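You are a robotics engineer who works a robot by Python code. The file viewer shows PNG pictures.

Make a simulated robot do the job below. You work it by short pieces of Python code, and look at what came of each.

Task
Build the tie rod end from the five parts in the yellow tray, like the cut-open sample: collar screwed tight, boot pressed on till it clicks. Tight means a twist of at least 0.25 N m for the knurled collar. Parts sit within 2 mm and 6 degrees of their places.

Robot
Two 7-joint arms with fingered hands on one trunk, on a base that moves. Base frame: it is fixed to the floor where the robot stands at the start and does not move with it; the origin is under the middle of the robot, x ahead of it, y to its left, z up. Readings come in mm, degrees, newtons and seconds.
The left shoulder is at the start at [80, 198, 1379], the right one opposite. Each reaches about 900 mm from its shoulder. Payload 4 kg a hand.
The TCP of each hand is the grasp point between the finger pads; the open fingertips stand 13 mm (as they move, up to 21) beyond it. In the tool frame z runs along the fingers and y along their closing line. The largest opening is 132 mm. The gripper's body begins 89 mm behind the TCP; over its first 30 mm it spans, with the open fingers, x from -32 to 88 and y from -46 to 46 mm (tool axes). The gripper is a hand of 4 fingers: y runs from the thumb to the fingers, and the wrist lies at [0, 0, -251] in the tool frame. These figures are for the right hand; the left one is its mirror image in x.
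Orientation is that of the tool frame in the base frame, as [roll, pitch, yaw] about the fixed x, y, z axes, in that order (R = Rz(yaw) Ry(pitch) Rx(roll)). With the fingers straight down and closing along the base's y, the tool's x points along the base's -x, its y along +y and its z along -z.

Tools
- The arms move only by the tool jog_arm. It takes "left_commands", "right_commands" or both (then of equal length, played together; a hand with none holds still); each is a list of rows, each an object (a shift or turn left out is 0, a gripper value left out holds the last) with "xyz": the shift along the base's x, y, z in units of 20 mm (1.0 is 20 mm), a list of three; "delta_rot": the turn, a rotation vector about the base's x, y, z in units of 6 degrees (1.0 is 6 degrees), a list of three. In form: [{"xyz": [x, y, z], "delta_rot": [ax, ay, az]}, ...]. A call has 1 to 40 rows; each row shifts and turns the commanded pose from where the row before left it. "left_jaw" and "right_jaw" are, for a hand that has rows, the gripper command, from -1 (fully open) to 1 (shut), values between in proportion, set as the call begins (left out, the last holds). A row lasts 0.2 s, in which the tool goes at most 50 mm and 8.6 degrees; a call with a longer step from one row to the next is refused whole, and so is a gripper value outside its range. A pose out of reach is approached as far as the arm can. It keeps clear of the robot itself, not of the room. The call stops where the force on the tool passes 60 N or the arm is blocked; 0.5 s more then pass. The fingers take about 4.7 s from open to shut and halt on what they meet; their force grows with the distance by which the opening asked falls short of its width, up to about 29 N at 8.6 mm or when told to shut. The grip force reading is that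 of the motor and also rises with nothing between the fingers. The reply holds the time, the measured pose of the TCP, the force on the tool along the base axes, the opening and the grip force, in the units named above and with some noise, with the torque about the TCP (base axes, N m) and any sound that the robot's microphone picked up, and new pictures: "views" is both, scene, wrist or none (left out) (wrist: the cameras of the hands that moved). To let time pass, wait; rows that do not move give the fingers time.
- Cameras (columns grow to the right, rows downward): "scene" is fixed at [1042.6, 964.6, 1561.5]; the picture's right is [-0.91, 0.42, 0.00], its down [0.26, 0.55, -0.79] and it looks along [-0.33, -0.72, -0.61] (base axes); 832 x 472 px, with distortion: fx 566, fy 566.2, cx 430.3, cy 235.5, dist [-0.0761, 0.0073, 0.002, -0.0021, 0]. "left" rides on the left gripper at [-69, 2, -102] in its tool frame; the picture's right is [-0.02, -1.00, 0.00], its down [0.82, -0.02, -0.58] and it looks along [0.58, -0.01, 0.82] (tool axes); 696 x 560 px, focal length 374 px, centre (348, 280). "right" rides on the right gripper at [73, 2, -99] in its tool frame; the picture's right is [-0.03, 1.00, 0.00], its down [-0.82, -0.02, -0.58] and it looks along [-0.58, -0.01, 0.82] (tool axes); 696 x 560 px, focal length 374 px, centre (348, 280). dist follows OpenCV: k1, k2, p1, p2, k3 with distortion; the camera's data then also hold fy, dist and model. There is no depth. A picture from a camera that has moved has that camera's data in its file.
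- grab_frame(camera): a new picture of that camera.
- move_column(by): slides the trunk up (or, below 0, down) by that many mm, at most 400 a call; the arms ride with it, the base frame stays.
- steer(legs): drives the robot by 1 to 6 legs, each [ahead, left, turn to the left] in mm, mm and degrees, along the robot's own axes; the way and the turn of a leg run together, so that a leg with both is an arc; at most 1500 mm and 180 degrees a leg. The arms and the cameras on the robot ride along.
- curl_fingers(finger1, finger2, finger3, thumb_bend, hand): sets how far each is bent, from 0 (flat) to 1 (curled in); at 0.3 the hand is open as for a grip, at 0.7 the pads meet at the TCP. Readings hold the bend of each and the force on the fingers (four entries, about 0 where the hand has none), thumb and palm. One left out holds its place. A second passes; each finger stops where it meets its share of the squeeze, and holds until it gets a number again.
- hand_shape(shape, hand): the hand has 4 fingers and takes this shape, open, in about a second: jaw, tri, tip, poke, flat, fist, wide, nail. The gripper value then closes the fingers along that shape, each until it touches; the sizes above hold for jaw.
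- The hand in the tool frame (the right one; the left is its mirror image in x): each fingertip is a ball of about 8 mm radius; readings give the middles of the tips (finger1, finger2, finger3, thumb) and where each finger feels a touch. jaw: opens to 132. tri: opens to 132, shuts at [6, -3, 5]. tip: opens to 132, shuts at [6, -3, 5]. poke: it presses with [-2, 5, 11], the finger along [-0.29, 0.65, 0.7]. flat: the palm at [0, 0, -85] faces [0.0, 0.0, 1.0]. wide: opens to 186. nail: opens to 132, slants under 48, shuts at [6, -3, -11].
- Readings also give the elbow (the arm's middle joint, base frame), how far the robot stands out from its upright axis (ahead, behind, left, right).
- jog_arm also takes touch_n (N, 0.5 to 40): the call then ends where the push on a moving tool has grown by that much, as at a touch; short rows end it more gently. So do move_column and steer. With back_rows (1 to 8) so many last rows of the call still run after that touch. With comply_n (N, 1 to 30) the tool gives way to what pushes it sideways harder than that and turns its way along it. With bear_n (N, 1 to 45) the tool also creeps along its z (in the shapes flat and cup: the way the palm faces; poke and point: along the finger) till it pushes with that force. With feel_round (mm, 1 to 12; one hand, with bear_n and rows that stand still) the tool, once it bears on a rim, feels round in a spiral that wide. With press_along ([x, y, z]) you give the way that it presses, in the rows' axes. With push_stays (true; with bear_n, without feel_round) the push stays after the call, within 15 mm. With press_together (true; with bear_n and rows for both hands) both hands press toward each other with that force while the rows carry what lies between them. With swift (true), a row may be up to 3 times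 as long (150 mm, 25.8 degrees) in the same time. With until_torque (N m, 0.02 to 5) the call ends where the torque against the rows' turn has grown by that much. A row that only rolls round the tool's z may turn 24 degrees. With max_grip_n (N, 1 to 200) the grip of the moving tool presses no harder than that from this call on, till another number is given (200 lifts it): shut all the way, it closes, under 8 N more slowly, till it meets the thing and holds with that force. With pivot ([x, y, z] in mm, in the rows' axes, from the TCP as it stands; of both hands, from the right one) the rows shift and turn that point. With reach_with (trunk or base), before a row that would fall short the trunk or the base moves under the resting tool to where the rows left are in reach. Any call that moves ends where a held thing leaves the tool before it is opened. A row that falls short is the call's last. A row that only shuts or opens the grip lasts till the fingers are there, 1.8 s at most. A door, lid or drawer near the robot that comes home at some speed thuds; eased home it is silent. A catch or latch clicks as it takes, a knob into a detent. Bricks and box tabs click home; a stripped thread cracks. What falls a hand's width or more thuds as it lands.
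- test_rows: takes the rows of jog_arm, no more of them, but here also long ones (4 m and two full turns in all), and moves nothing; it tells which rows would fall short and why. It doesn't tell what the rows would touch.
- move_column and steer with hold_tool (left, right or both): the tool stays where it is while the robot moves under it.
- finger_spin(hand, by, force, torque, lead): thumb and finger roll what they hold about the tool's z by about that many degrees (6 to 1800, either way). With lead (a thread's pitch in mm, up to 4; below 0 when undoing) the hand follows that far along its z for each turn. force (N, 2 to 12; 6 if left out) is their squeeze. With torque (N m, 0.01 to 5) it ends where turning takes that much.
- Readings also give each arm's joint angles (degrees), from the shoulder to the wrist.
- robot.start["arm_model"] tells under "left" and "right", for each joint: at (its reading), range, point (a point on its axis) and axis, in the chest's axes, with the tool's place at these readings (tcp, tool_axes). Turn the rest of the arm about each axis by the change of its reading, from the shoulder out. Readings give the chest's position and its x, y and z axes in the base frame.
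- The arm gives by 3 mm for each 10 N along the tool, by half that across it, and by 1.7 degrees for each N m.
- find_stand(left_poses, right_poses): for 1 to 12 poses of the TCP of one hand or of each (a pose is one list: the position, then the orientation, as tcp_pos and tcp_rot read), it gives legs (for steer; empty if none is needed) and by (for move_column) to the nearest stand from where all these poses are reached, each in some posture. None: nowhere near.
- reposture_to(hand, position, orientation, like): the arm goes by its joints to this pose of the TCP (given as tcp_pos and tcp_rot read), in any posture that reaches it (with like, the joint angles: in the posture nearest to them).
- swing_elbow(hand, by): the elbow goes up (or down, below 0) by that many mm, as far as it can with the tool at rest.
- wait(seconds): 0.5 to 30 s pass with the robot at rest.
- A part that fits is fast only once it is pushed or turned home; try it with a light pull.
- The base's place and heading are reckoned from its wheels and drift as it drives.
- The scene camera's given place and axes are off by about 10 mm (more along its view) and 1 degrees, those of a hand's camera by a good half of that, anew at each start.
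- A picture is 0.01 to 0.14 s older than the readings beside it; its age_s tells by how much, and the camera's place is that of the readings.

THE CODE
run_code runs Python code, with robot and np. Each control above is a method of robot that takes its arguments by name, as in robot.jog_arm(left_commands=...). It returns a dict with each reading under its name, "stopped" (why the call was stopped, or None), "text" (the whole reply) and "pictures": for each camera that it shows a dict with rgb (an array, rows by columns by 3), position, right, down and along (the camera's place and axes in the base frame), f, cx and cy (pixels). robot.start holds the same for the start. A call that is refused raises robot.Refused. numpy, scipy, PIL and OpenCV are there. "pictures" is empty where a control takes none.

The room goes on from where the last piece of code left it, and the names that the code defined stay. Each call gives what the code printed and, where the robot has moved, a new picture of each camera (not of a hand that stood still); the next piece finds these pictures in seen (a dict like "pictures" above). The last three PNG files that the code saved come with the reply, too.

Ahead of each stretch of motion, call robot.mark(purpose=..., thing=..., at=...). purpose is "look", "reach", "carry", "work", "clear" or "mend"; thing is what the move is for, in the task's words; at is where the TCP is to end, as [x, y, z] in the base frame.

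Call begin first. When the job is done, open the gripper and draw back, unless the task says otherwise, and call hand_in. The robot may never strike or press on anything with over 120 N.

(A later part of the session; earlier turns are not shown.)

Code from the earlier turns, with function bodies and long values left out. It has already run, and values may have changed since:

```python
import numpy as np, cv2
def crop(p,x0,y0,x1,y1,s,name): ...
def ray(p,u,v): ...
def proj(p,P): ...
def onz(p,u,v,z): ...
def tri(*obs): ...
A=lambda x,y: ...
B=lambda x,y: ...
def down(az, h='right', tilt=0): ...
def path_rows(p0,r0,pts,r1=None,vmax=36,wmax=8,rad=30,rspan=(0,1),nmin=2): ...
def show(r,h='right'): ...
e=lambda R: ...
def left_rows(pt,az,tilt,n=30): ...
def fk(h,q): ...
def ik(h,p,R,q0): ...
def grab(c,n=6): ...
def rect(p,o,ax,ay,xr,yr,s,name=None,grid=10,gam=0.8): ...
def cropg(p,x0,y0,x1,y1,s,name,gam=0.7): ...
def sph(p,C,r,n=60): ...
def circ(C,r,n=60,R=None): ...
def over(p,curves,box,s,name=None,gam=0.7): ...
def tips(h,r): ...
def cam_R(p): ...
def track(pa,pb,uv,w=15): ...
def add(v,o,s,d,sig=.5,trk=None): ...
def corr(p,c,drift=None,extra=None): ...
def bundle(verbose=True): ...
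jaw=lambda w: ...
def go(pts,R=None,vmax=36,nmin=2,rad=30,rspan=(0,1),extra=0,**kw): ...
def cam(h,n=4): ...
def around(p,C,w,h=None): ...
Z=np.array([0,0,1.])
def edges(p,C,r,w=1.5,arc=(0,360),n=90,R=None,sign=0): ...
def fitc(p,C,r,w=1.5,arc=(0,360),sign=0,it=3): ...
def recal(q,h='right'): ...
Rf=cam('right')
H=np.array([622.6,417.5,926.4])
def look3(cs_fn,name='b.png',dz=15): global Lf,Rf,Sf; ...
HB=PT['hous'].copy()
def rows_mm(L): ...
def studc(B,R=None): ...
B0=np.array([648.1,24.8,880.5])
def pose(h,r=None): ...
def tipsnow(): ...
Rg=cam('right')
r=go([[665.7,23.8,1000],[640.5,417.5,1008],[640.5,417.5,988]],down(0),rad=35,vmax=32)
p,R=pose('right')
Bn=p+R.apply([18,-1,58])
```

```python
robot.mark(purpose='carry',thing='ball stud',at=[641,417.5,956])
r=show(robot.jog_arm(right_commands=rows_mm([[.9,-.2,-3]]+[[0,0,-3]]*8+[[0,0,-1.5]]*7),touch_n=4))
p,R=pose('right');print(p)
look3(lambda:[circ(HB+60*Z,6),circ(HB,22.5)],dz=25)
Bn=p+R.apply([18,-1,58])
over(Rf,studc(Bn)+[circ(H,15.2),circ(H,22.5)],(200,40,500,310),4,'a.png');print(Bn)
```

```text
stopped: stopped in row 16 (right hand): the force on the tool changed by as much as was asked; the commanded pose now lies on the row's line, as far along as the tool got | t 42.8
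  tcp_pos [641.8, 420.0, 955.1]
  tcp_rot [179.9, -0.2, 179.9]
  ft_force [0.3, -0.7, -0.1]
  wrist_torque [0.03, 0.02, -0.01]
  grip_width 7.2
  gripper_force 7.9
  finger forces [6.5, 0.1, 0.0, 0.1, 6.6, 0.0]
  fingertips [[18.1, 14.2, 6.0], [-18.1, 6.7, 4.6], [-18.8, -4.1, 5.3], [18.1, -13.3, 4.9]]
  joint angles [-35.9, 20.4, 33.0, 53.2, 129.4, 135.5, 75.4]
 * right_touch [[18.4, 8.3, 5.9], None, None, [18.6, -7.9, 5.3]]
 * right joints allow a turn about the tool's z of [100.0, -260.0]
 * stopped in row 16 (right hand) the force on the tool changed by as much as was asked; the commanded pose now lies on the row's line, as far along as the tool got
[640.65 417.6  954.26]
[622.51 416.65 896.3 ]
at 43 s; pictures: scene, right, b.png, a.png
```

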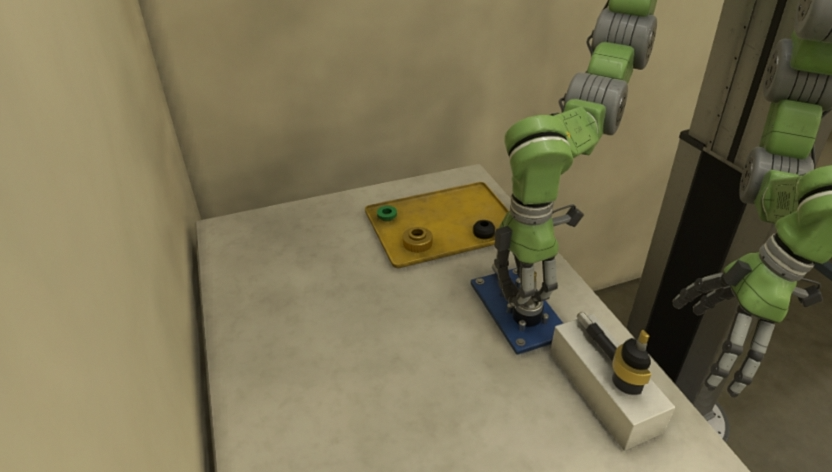

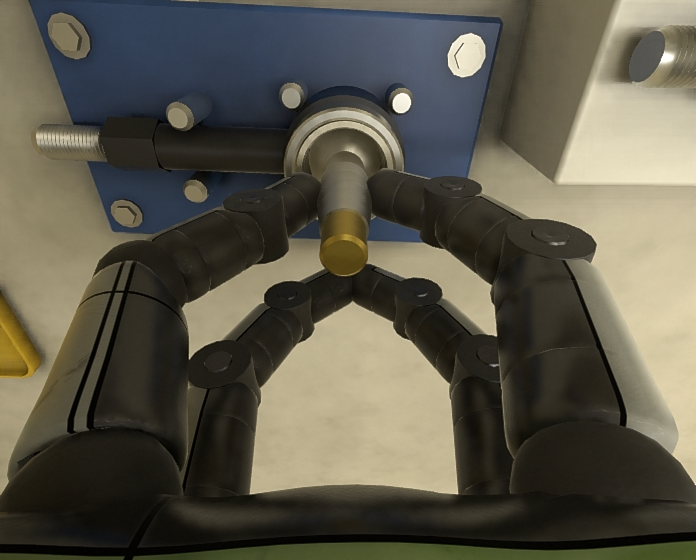

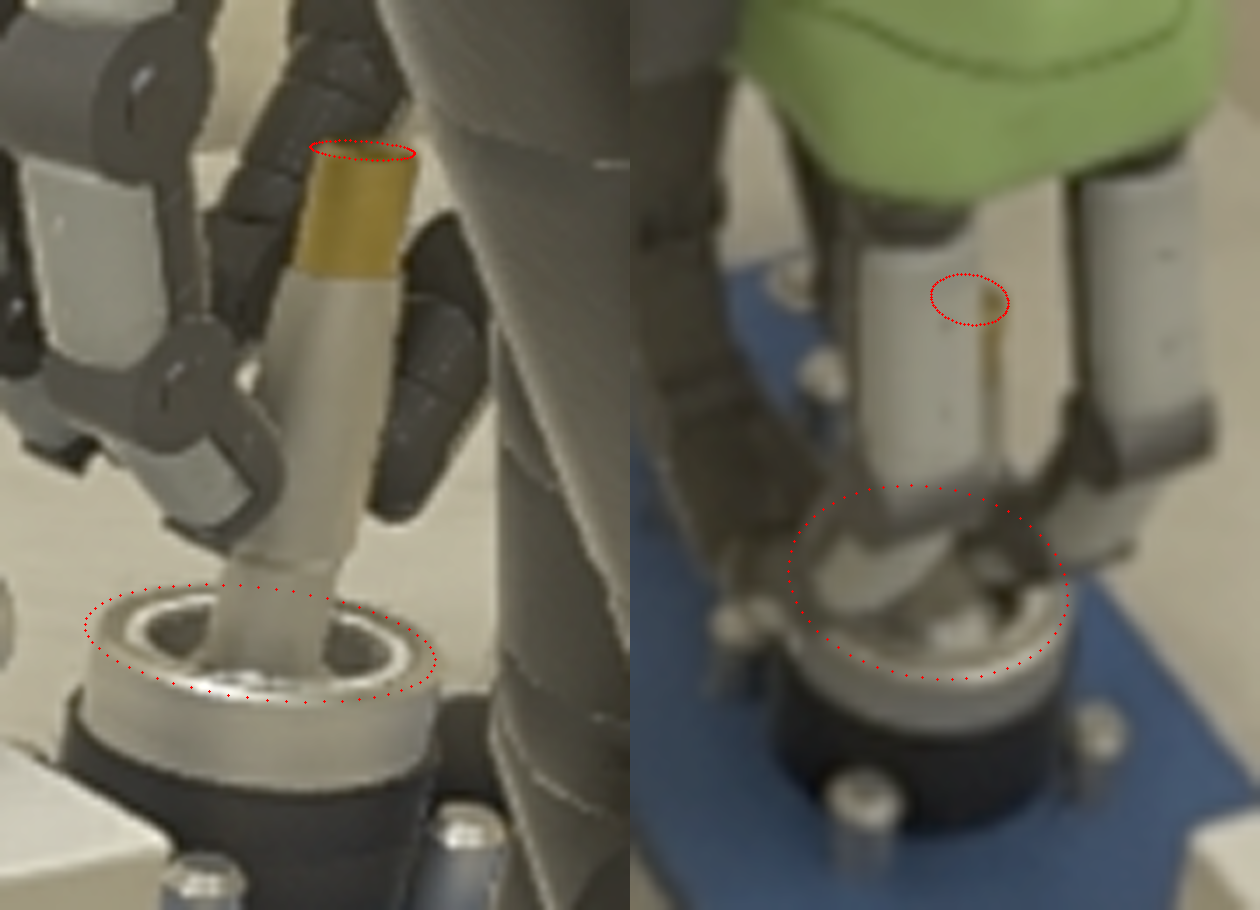

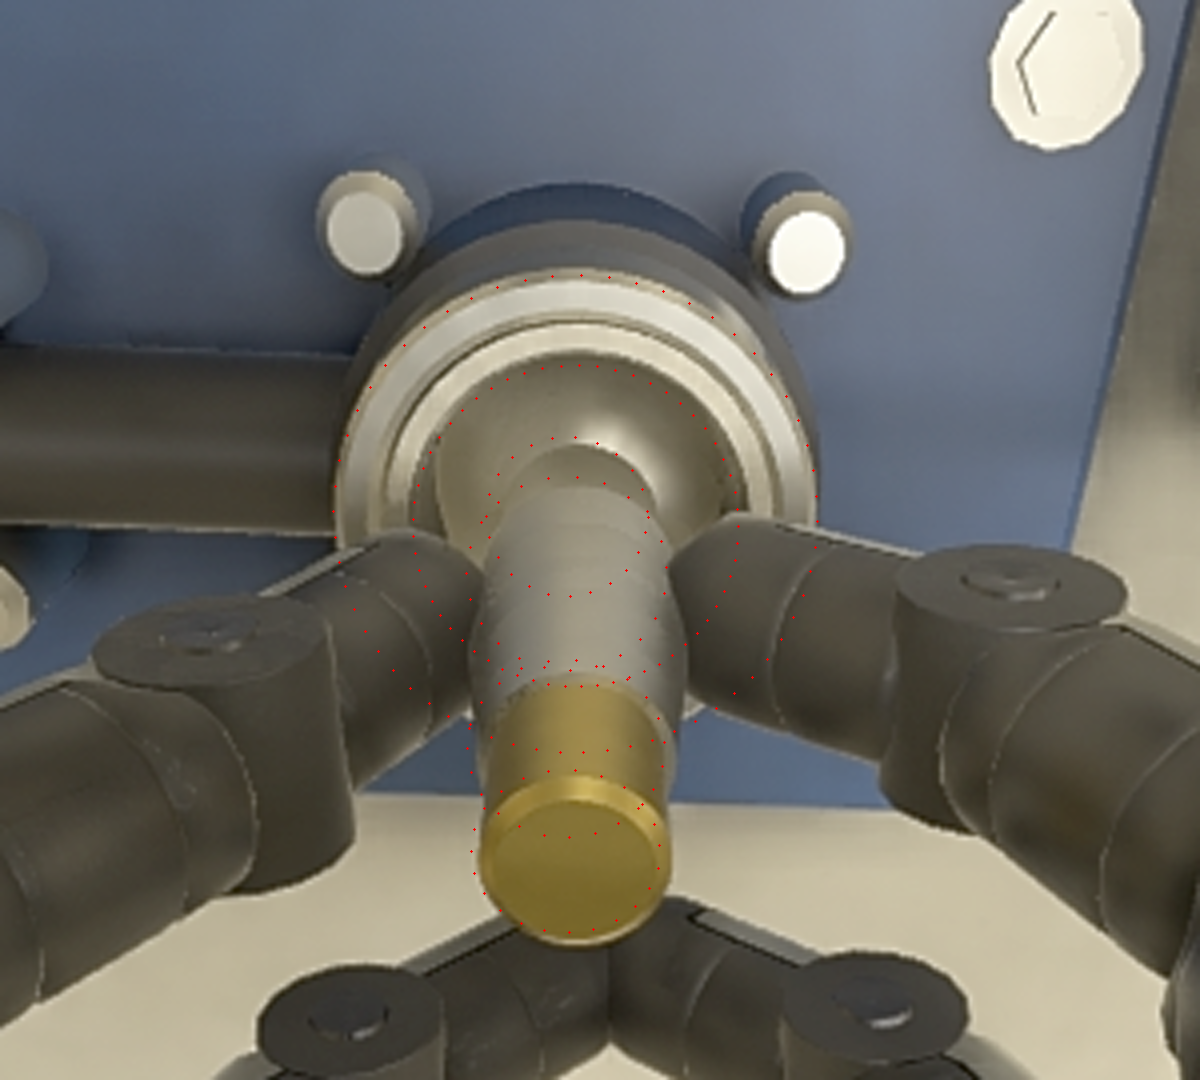

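```python
print([onz(Rg,u,v,888) for u,v in[(330,349),(420,349),(297,330),(293,280),(289,200)]])
robot.mark(purpose='clear',thing='ball stud',at=[641,417.6,955])
r=show(robot.jog_arm(right_commands=rows_mm([[0,0,0]]*2),right_jaw=jaw(40)))
look3(lambda:[circ(HB+60*Z,6),circ(HB,22.5)],dz=25)
print(fitc(Rf,H+59*Z,5.1,w=.6))
```

```text
[array([761.4 ,  11.52, 888.  ]), array([763.61,  65.46, 888.  ]), array([745.41,  -6.53, 888.  ]), array([710.51,  -4.91, 888.  ]), array([666.5 ,  -1.79, 888.  ])]
stopped: None | t 44.4
  tcp_pos [641.7, 420.0, 955.2]
  tcp_rot [179.9, -0.2, 179.9]
  ft_force [-0.3, 0.0, -0.5]
  wrist_torque [0.0, 0.01, 0.0]
  grip_width 40.0
  gripper_force 0.1
  finger forces [0.1, 0.0, 0.1, 0.0, 0.1, 0.0]
  fingertips [[18.4, 27.9, 5.3], [-17.8, 27.5, 4.6], [-18.8, -27.7, 4.9], [17.8, -28.3, 5.0]]
  joint angles [-36.0, 20.4, 33.0, 53.2, 129.4, 135.4, 75.4]
 * left_mean force [0.21, 0.21, 0.08]
 * right_mean force [-0.21, 0.11, -0.04]
 * right joints allow a turn about the tool's z of [100.0, -260.0]
(array([623.19, 417.5 , 985.4 ]), np.float64(5.12), 0.1, 90)
at 44 s; pictures: scene, right, b.png
```

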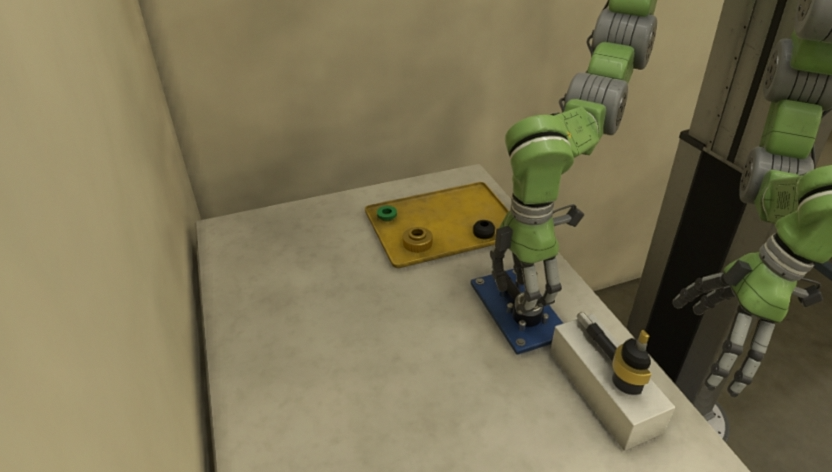

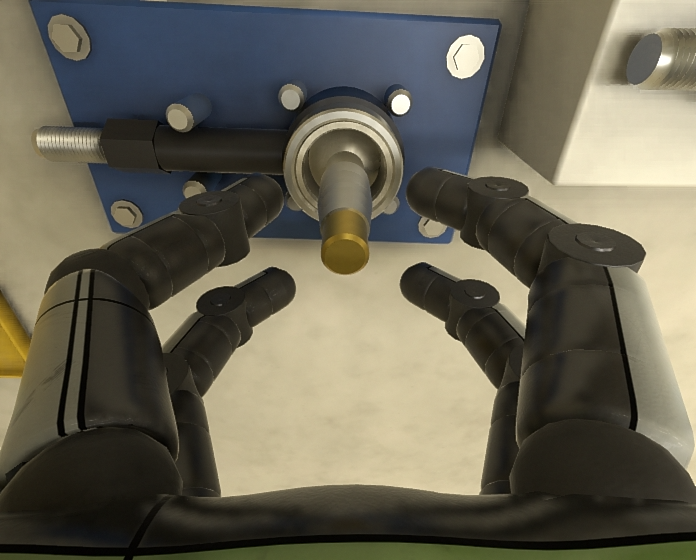

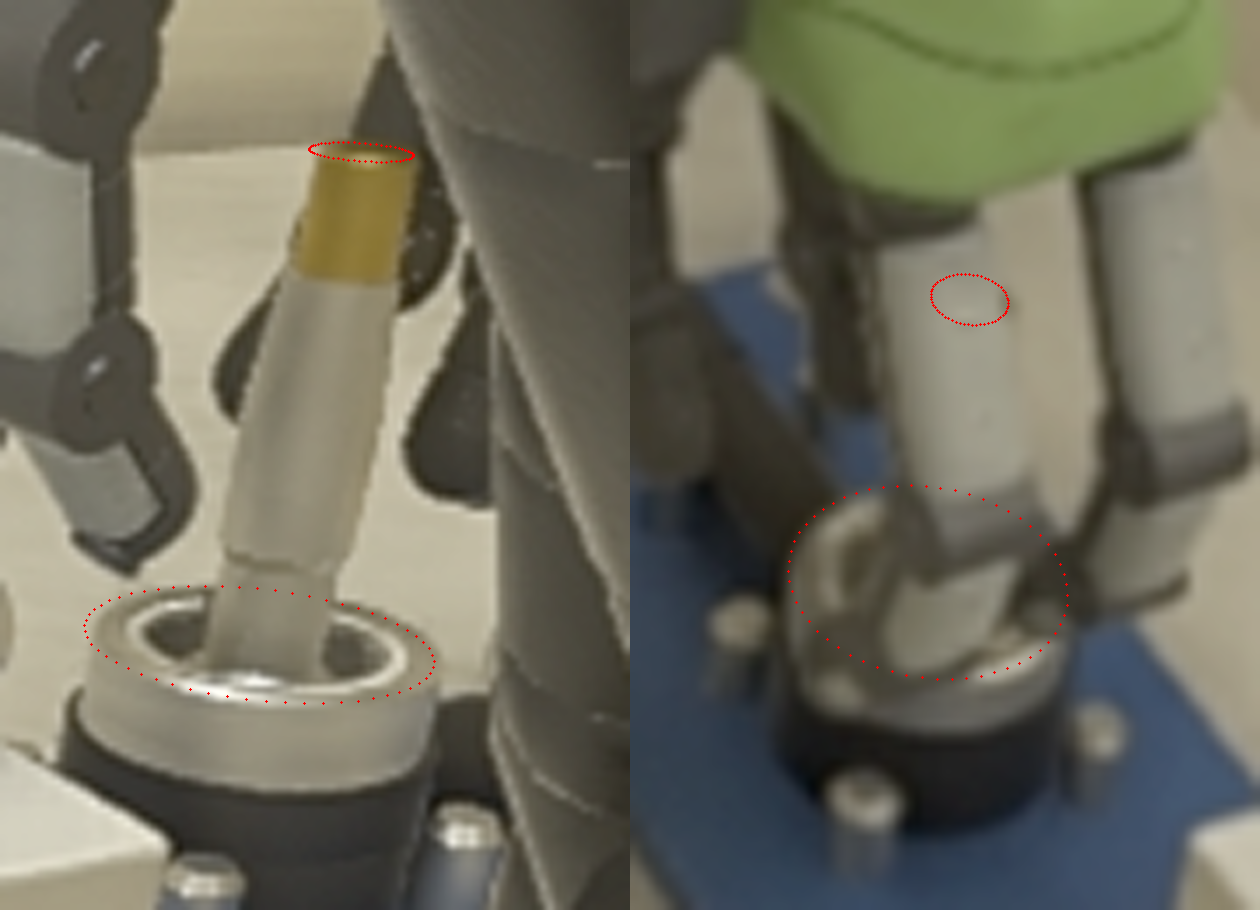

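```python
robot.mark(purpose='reach',thing='green ring',at=[724.9,43.4,898])
r=go([[668,417.6,1015],[724.9,43.6,965],[724.9,43.6,914]],down(0),rad=28,right_jaw=jaw(44))
Rg=cam('right');p,R=pose('right');print(p)
G=fitc(Rg,[724.9,43.2,895.6],10.4,w=1.6);G2=fitc(Rg,G[0],21.1,w=1);print(G,G2,G[0]-p)
over(Rg,[circ(G[0],G[1]),circ(G2[0],G2[1])]+[sph(Rg,t,8.4) for t in tipsnow()],(200,100,500,330),4,'a.png');
```

```text
stopped: None | t 48.6
  tcp_pos [725.0, 46.3, 915.5]
  tcp_rot [-180.0, 0.2, -179.7]
  ft_force [-0.2, -0.3, -0.8]
  wrist_torque [0.01, -0.03, 0.02]
  grip_width 43.7
  gripper_force 0.0
  finger forces [0.0, 0.0, 0.1, 0.1, 0.0, 0.0]
  fingertips [[17.4, 30.7, 5.3], [-17.7, 29.2, 4.8], [-18.0, -29.8, 5.6], [18.1, -29.4, 4.8]]
  joint angles [7.6, 16.0, 35.6, 49.0, 136.2, 124.9, 38.2]
 * right joints allow a turn about the tool's z of [140.0, -220.0]
[725.74  45.98 915.16]
(array([726.18,  43.45, 895.6 ]), np.float64(10.56), 0.05, 90) (array([726.13,  43.44, 895.6 ]), np.float64(21.36), 0.05, 90) [  0.44  -2.53 -19.56]
at 49 s; pictures: scene, right, a.png
```

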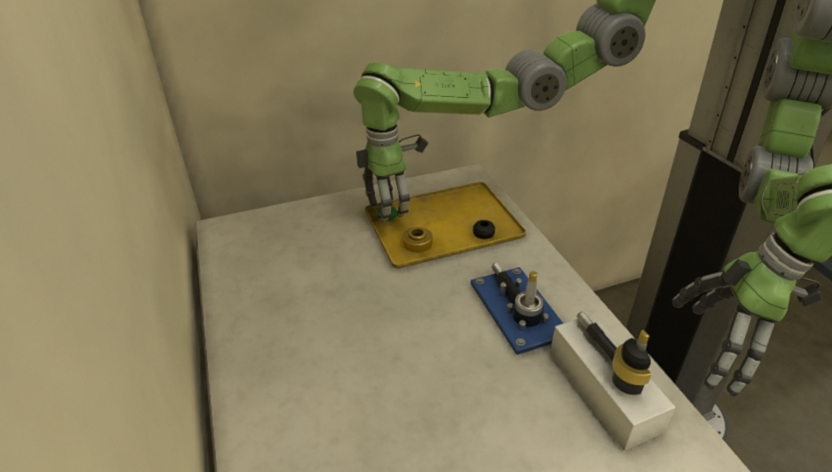

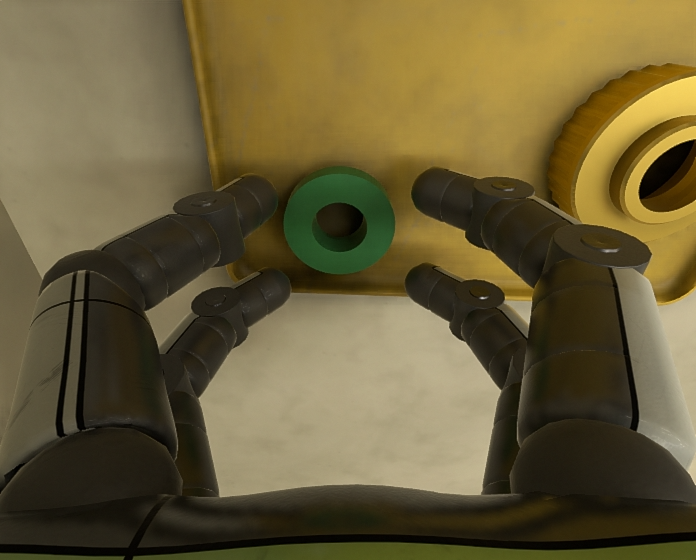

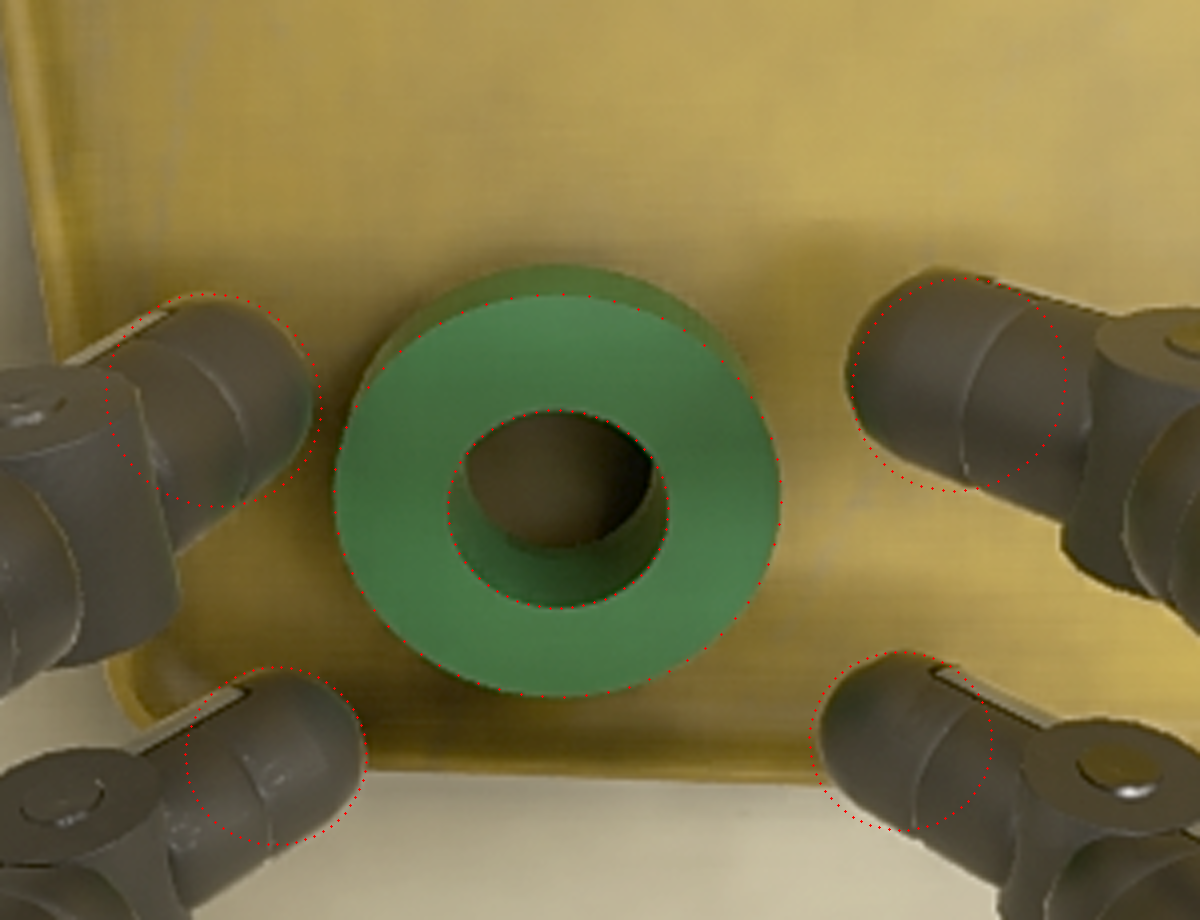

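```python
robot.mark(purpose='reach',thing='green ring',at=[725.8,44,897.2])
r=show(robot.jog_arm(right_commands=rows_mm([[0,-1,-4],[0,-1,-5],[0,0,-4],[0,0,-3],[0,0,-2]]),touch_n=3))
Rg=cam('right');p,R=pose('right');print(p);G=fitc(Rg,[725.5,43.3,895.6],10.5,w=1.6);print(G,G[0]-p)
if np.abs((G[0]-p)[:2]-[0,-.7]).max()<2:
    r=show(robot.jog_arm(right_commands=rows_mm([[0,0,0]]*5),right_jaw=1,max_grip_n=8))
    Rg=cam('right');p,R=pose('right');print(p);G=fitc(Rg,[p[0],p[1]-.7,895.6],10.5,w=1.6);G2=fitc(Rg,G[0],21.3,w=1);print(G,G2,G[0]-p)
over(Rg,[circ(G[0],G[1]),circ(G[0],21.3)],(200,100,500,330),4,'a.png');
```

```text
stopped: None | t 49.8
  tcp_pos [725.1, 43.6, 898.8]
  tcp_rot [-180.0, 0.2, -179.7]
  ft_force [-0.5, -0.5, 3.1]
  wrist_torque [0.08, 0.03, 0.02]
  grip_width 43.5
  gripper_force 0.0
  finger forces [1.5, 1.1, 0.0, 0.0, 0.0, 0.0]
  fingertips [[17.4, 30.7, 5.3], [-17.7, 29.2, 4.8], [-18.0, -29.8, 5.6], [18.1, -29.4, 4.8]]
  joint angles [7.9, 17.1, 32.6, 48.4, 138.5, 121.1, 40.1]
 * right_touch [[19.9, 30.0, 13.7], [-17.2, 29.9, 14.8], None, None]
 * right joints allow a turn about the tool's z of [130.0, -220.0]
[726.05  42.71 898.39]
(array([726.01,  42.34, 895.6 ]), np.float64(10.58), 0.05, 90) [-0.04 -0.37 -2.79]
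stopped: None | t 52.0
  tcp_pos [726.2, 42.8, 897.7]
  tcp_rot [-180.0, 0.2, -179.7]
  ft_force [-0.1, 0.1, 3.4]
  wrist_torque [-0.02, 0.02, 0.01]
  grip_width 22.1
  gripper_force 7.8
  finger forces [8.8, 7.3, 7.9, 0.1, 6.8, 0.0]
  fingertips [[17.8, 18.7, 4.8], [-18.7, 18.3, 5.4], [-17.9, -16.6, 4.8], [19.2, -17.2, 5.1]]
  joint angles [7.9, 17.2, 32.4, 48.4, 138.6, 120.8, 40.3]
 * left_mean force [0.08, -0.08, 0.1]
 * right_mean force [0.19, 0.37, 3.03]
 * right_touch [[15.4, 14.6, 6.4], [-13.9, 15.3, 6.4], [-14.7, -12.7, 4.5], [15.3, -14.3, 6.0]]
 * right joints allow a turn about the tool's z of [130.0, -220.0]
[726.3   43.27 898.03]
(array([727.6 ,  43.94, 895.6 ]), np.float64(10.64), 0.04, 90) (array([727.62,  43.97, 895.6 ]), np.float64(21.54), 0.09, 90) [ 1.31  0.67 -2.43]
at 52 s; pictures: scene, right, a.png
```

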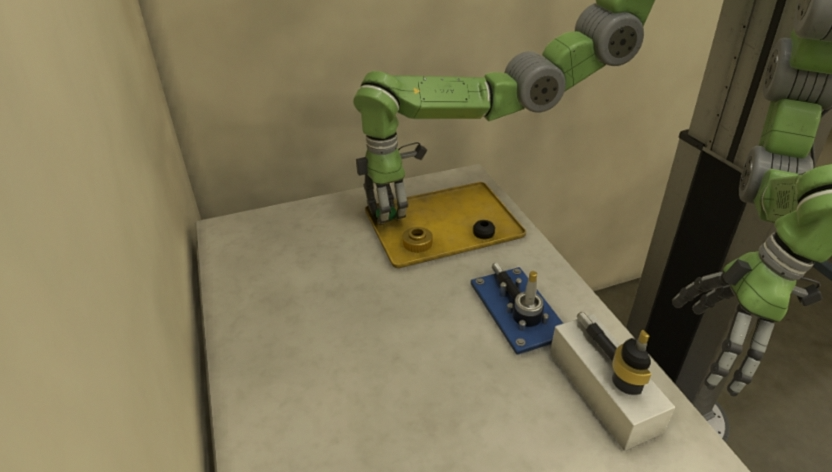

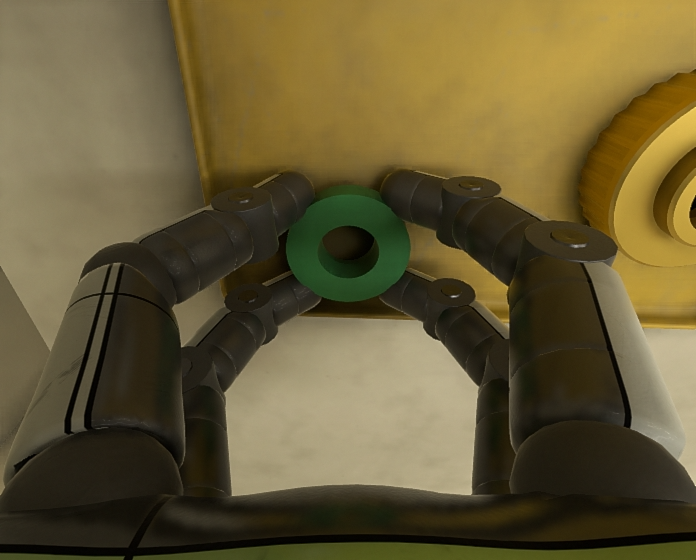

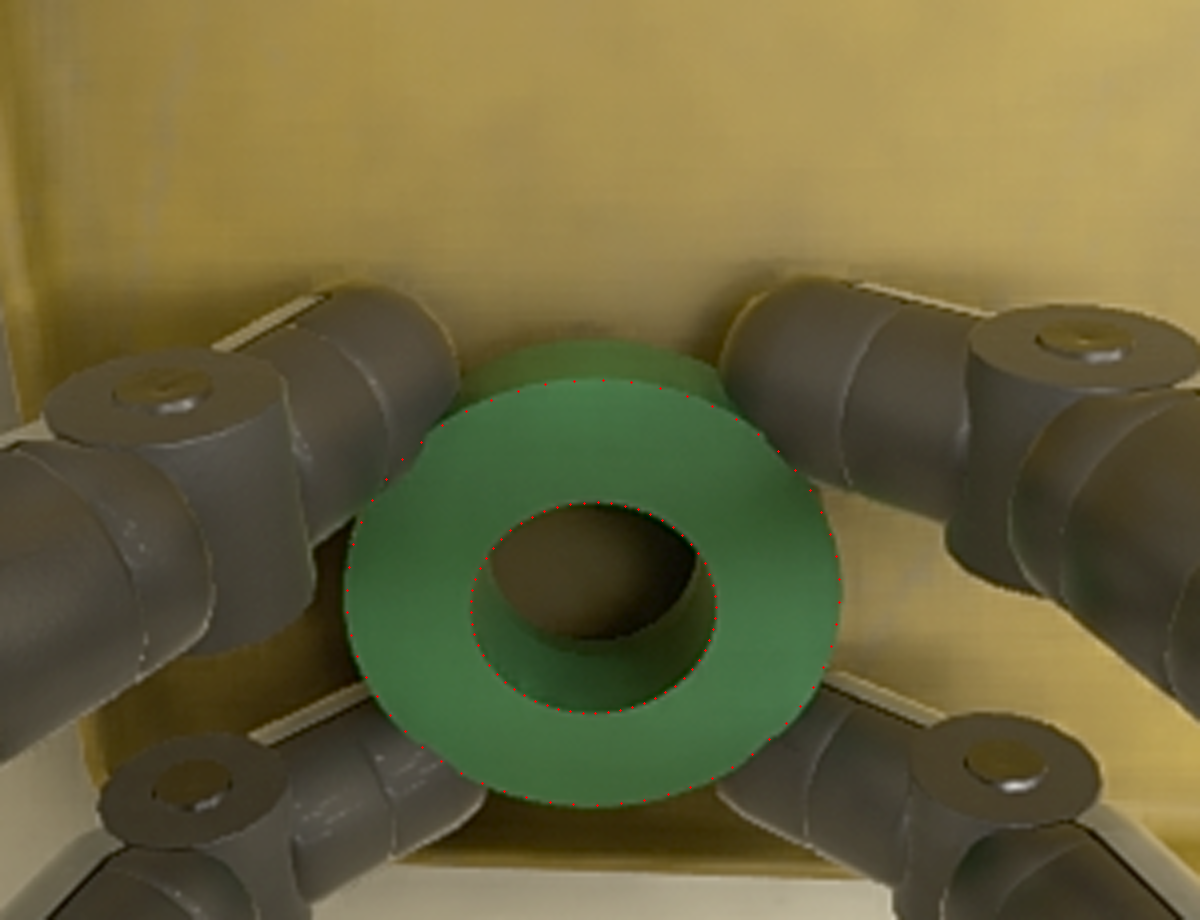

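```python
robot.mark(purpose='carry',thing='green ring',at=[623,417.5,940])
r=go([[726.2,43,945],[640,345,1020],[622.8,417,1020],[622.8,417,1008]],down(0),rad=35,vmax=34)
p,R=pose('right');print(p)
look3(lambda:[circ(HB+60*Z,6),circ(HB,22.5),circ(HB+66*Z,14.7),circ(HB+81*Z,21.2)],dz=45)
G=fitc(Rf,p+[0.3,.6,-.7],10.45,w=1.2);print(G,G[0]-p)
over(Rf,[circ(G[0],G[1]),circ(H,22.5),circ(H,15.2),circ(H+59*Z,5.1)],(200,40,500,330),4,'a.png');
```

```text
stopped: None | t 56.3
  tcp_pos [622.1, 415.5, 1007.9]
  tcp_rot [180.0, 0.0, 179.8]
  ft_force [0.3, 0.2, 0.1]
  wrist_torque [0.01, 0.03, -0.02]
  grip_width 21.9
  gripper_force 8.0
  finger forces [7.2, 6.8, 7.6, 0.1, 7.1, 0.0]
  fingertips [[17.8, 18.7, 4.8], [-18.9, 18.6, 4.7], [-17.9, -16.6, 4.8], [19.2, -17.2, 5.1]]
  joint angles [-36.9, 16.6, 41.2, 57.6, 114.4, 154.4, 61.4]
 * right_touch [[15.1, 14.4, 4.9], [-13.5, 15.3, 4.9], [-15.0, -12.9, 5.4], [14.7, -13.9, 5.8]]
 * right joints allow a turn about the tool's z of [120.0, -260.0]
[ 621.95  414.62 1006.59]
(array([ 622.23,  415.49, 1005.89]), np.float64(10.5), 0.05, 90) [ 0.28  0.87 -0.7 ]
at 56 s; pictures: scene, right, b.png, a.png
```

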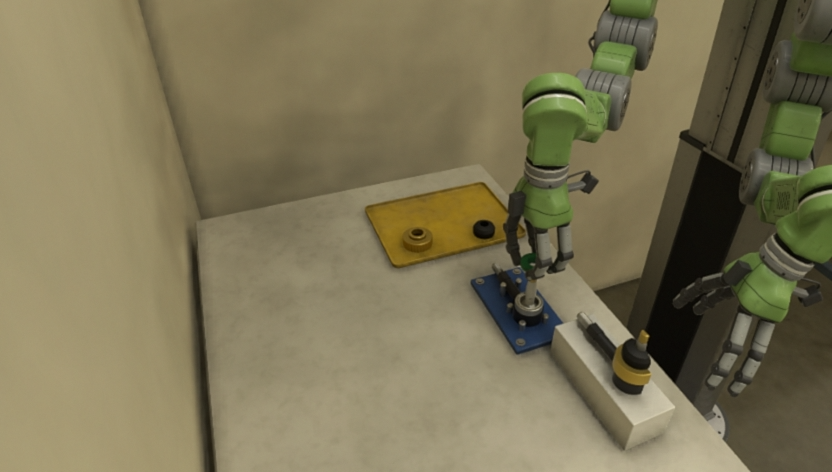

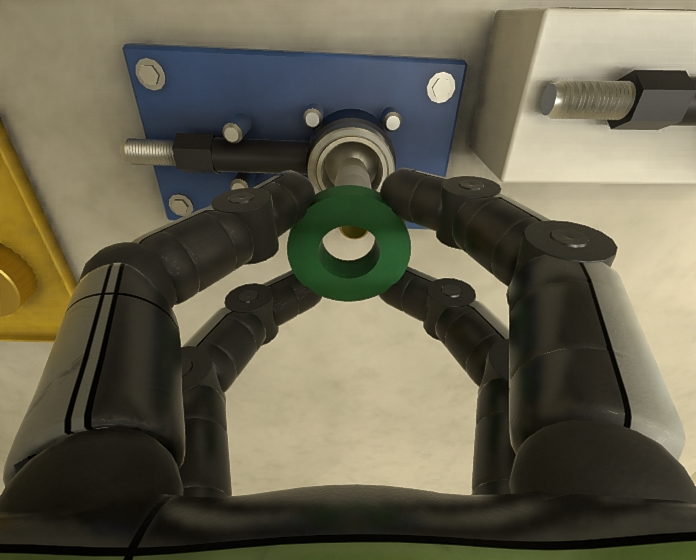

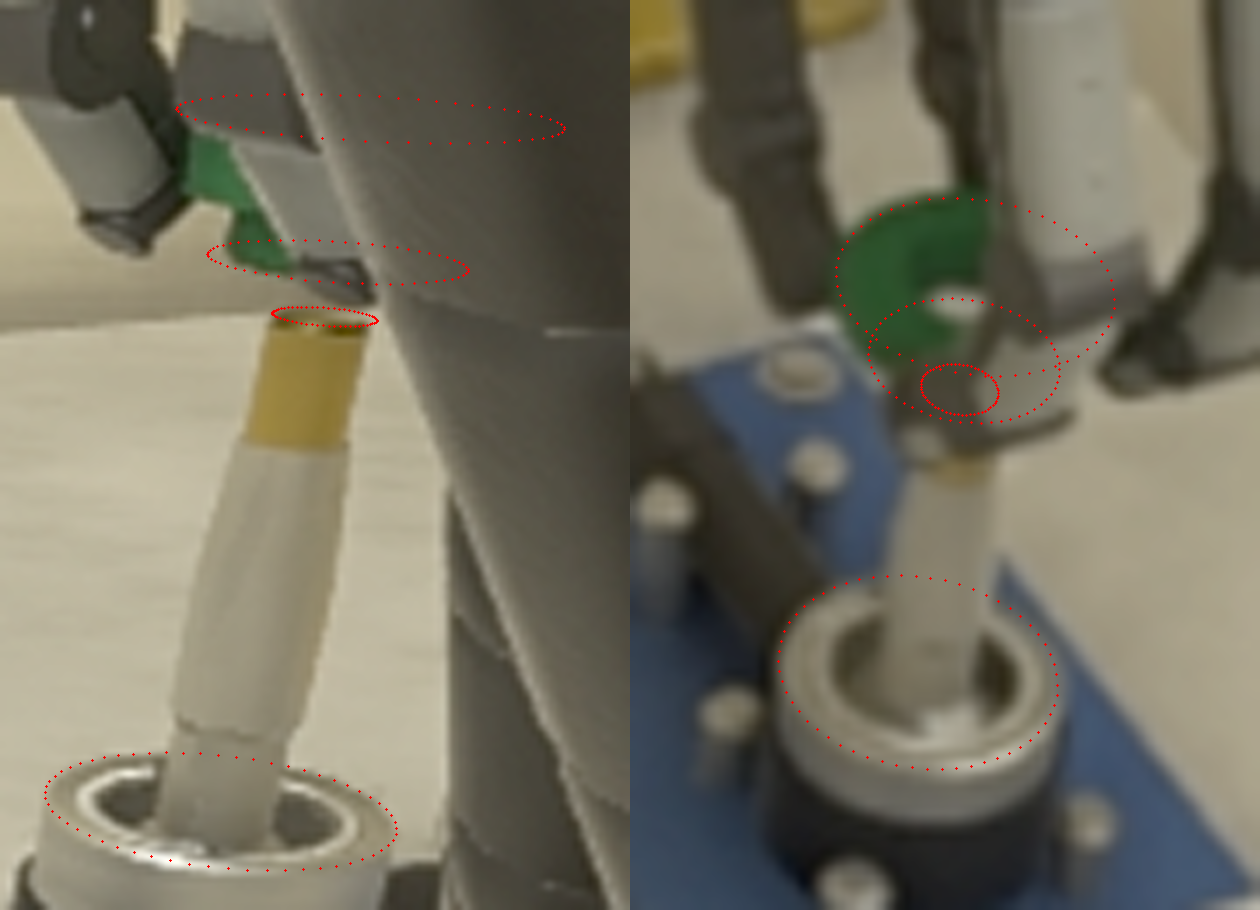

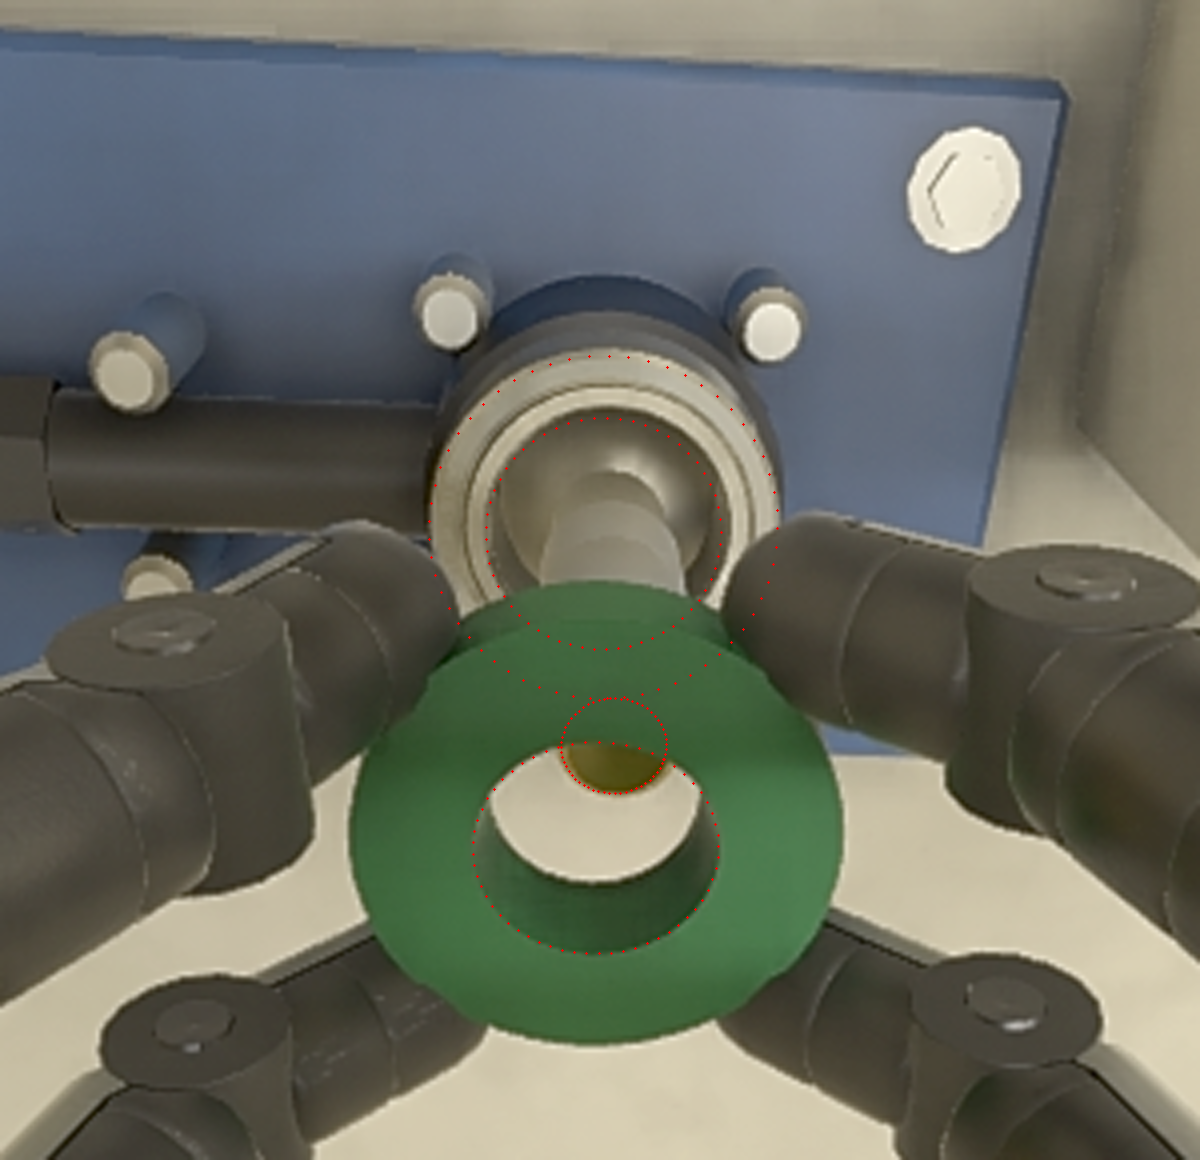

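```python
robot.mark(purpose='carry',thing='green ring',at=[622.4,417,941])
r=show(robot.jog_arm(right_commands=rows_mm([[.3,1.4,-1.5],[0,.6,-3.5]]+[[0,0,-5]]*10+[[0,0,-2]]*3+[[0,0,-1.5]]*4),touch_n=3))
p,R=pose('right');print(p)
look3(lambda:[circ(HB+60*Z,6),circ(HB,22.5)],dz=25)
G=fitc(Rf,p+[0.3,.8,-.7],21.2,w=1.2);print(G,G[0]-p)
over(Rf,[circ(G[0],G[1]),circ(H,22.5),circ(H+59*Z,5.1)],(200,110,500,430),4,'a.png');
```

```text
stopped: stopped in row 19 (right hand): the force on the tool changed by as much as was asked; the commanded pose now lies on the row's line, as far along as the tool got | t 61.0
  tcp_pos [623.3, 417.6, 942.1]
  tcp_rot [-179.9, 0.0, 179.8]
  ft_force [-0.3, 0.2, -0.4]
  wrist_torque [0.01, -0.03, -0.01]
  grip_width 21.4
  gripper_force 7.6
  finger forces [7.1, 6.8, 7.2, 0.0, 7.2, 0.0]
  fingertips [[17.8, 18.7, 4.8], [-18.9, 18.6, 4.7], [-17.9, -16.6, 4.8], [19.2, -17.2, 5.1]]
  joint angles [-37.2, 18.5, 28.7, 60.5, 127.8, 137.5, 75.1]
 * right_touch [[15.0, 14.3, 5.2], [-14.5, 15.2, 4.7], [-15.2, -13.8, 6.0], [15.1, -14.4, 5.2]]
 * right joints allow a turn about the tool's z of [100.0, -260.0]
 * stopped in row 19 (right hand) the force on the tool changed by as much as was asked; the commanded pose now lies on the row's line, as far along as the tool got
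[623.34 417.44 941.71]
(array([623.71, 418.16, 941.01]), np.float64(21.05), 0.15, 90) [ 0.36  0.72 -0.7 ]
at 61 s; pictures: scene, right, b.png, a.png
```

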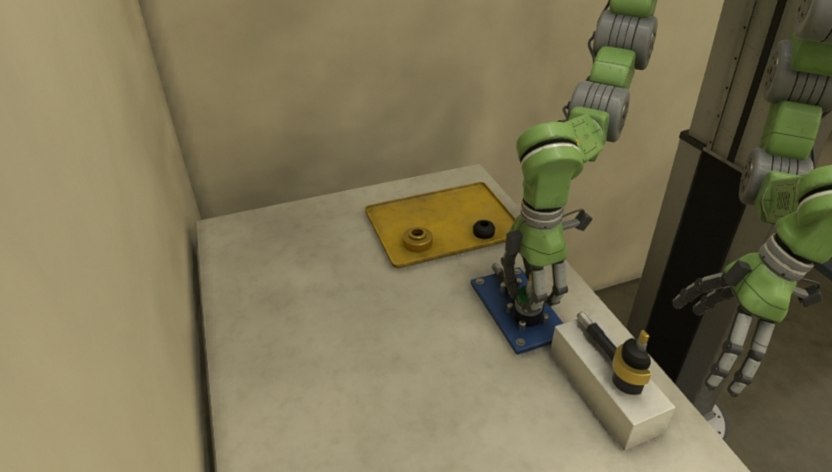

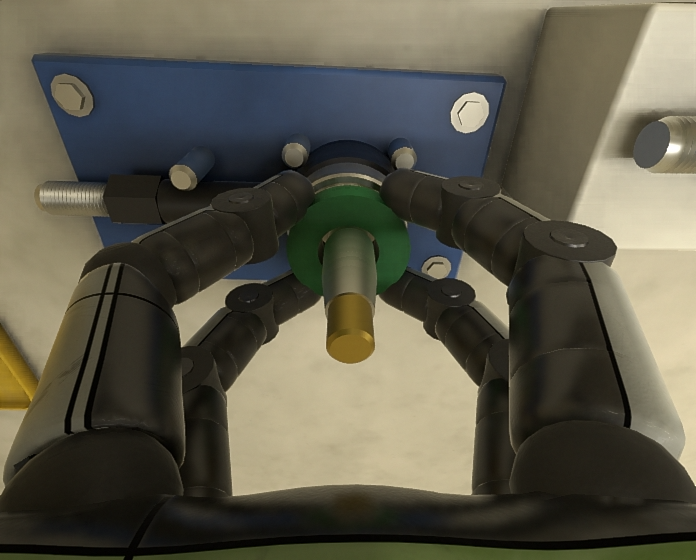

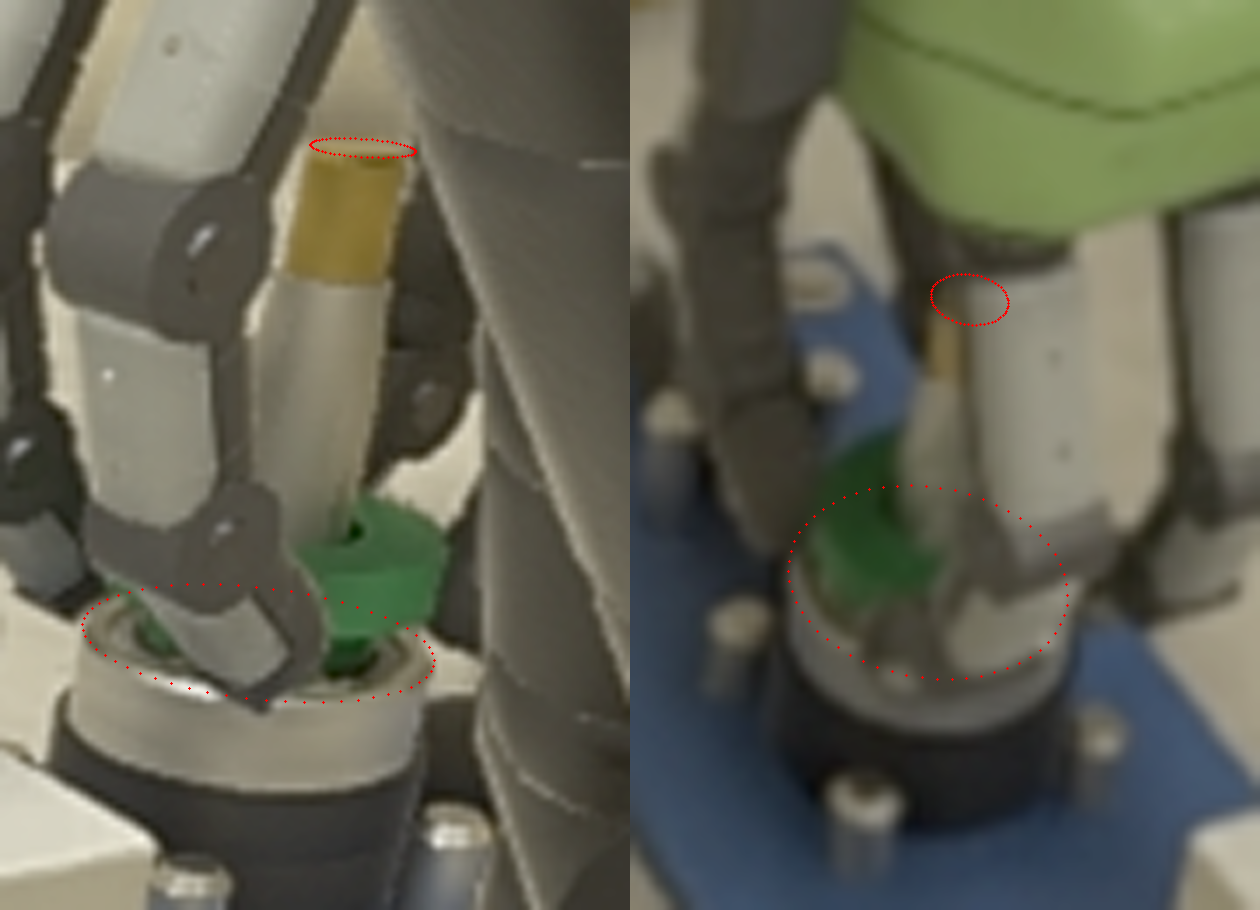

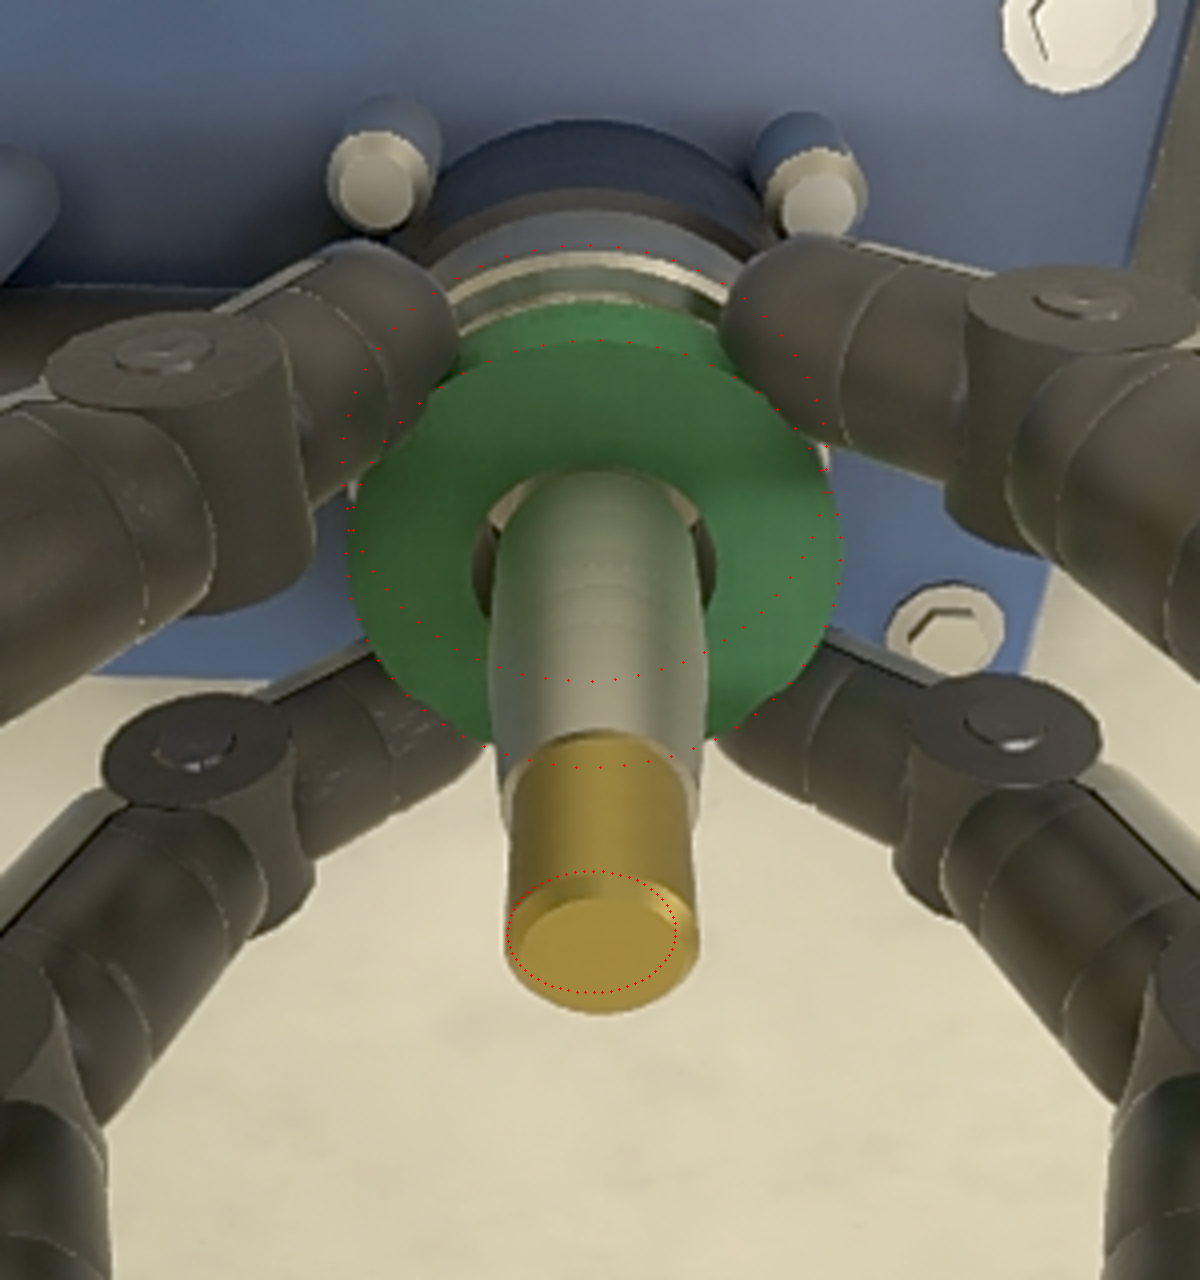

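```python
robot.mark(purpose='clear',thing='green ring',at=[623.3,417.5,942])
r=show(robot.jog_arm(right_commands=rows_mm([[0,0,0]]*2),right_jaw=jaw(42)))
look3(lambda:[circ(HB+60*Z,6),circ(HB+8.5*Z,21.2)],dz=25)
G=fitc(Rf,H+8*Z,21.2,w=1.5,arc=(50,310));print(G)
over(Rf,[circ(G[0],G[1])],(200,110,500,430),4,'a.png');
```

```text
stopped: None | t 62.4
  tcp_pos [623.2, 417.7, 942.3]
  tcp_rot [180.0, 0.0, 179.8]
  ft_force [0.2, 0.6, 0.3]
  wrist_torque [-0.01, -0.01, 0.0]
  grip_width 41.6
  gripper_force 0.0
  finger forces [0.1, 0.1, 0.1, 0.0, 0.0, 0.0]
  fingertips [[17.7, 29.2, 5.1], [-17.8, 29.5, 5.4], [-18.3, -28.7, 6.1], [19.1, -30.0, 5.6]]
  joint angles [-37.2, 18.5, 28.7, 60.5, 127.9, 137.5, 75.1]
 * left_mean force [0.13, 0.22, 0.08]
 * right_mean force [0.04, 0.24, -0.08]
 * right joints allow a turn about the tool's z of [100.0, -260.0]
(array([623.  , 418.26, 934.4 ]), np.float64(21.02), 0.1, 90)
at 62 s; pictures: scene, right, b.png, a.png
```

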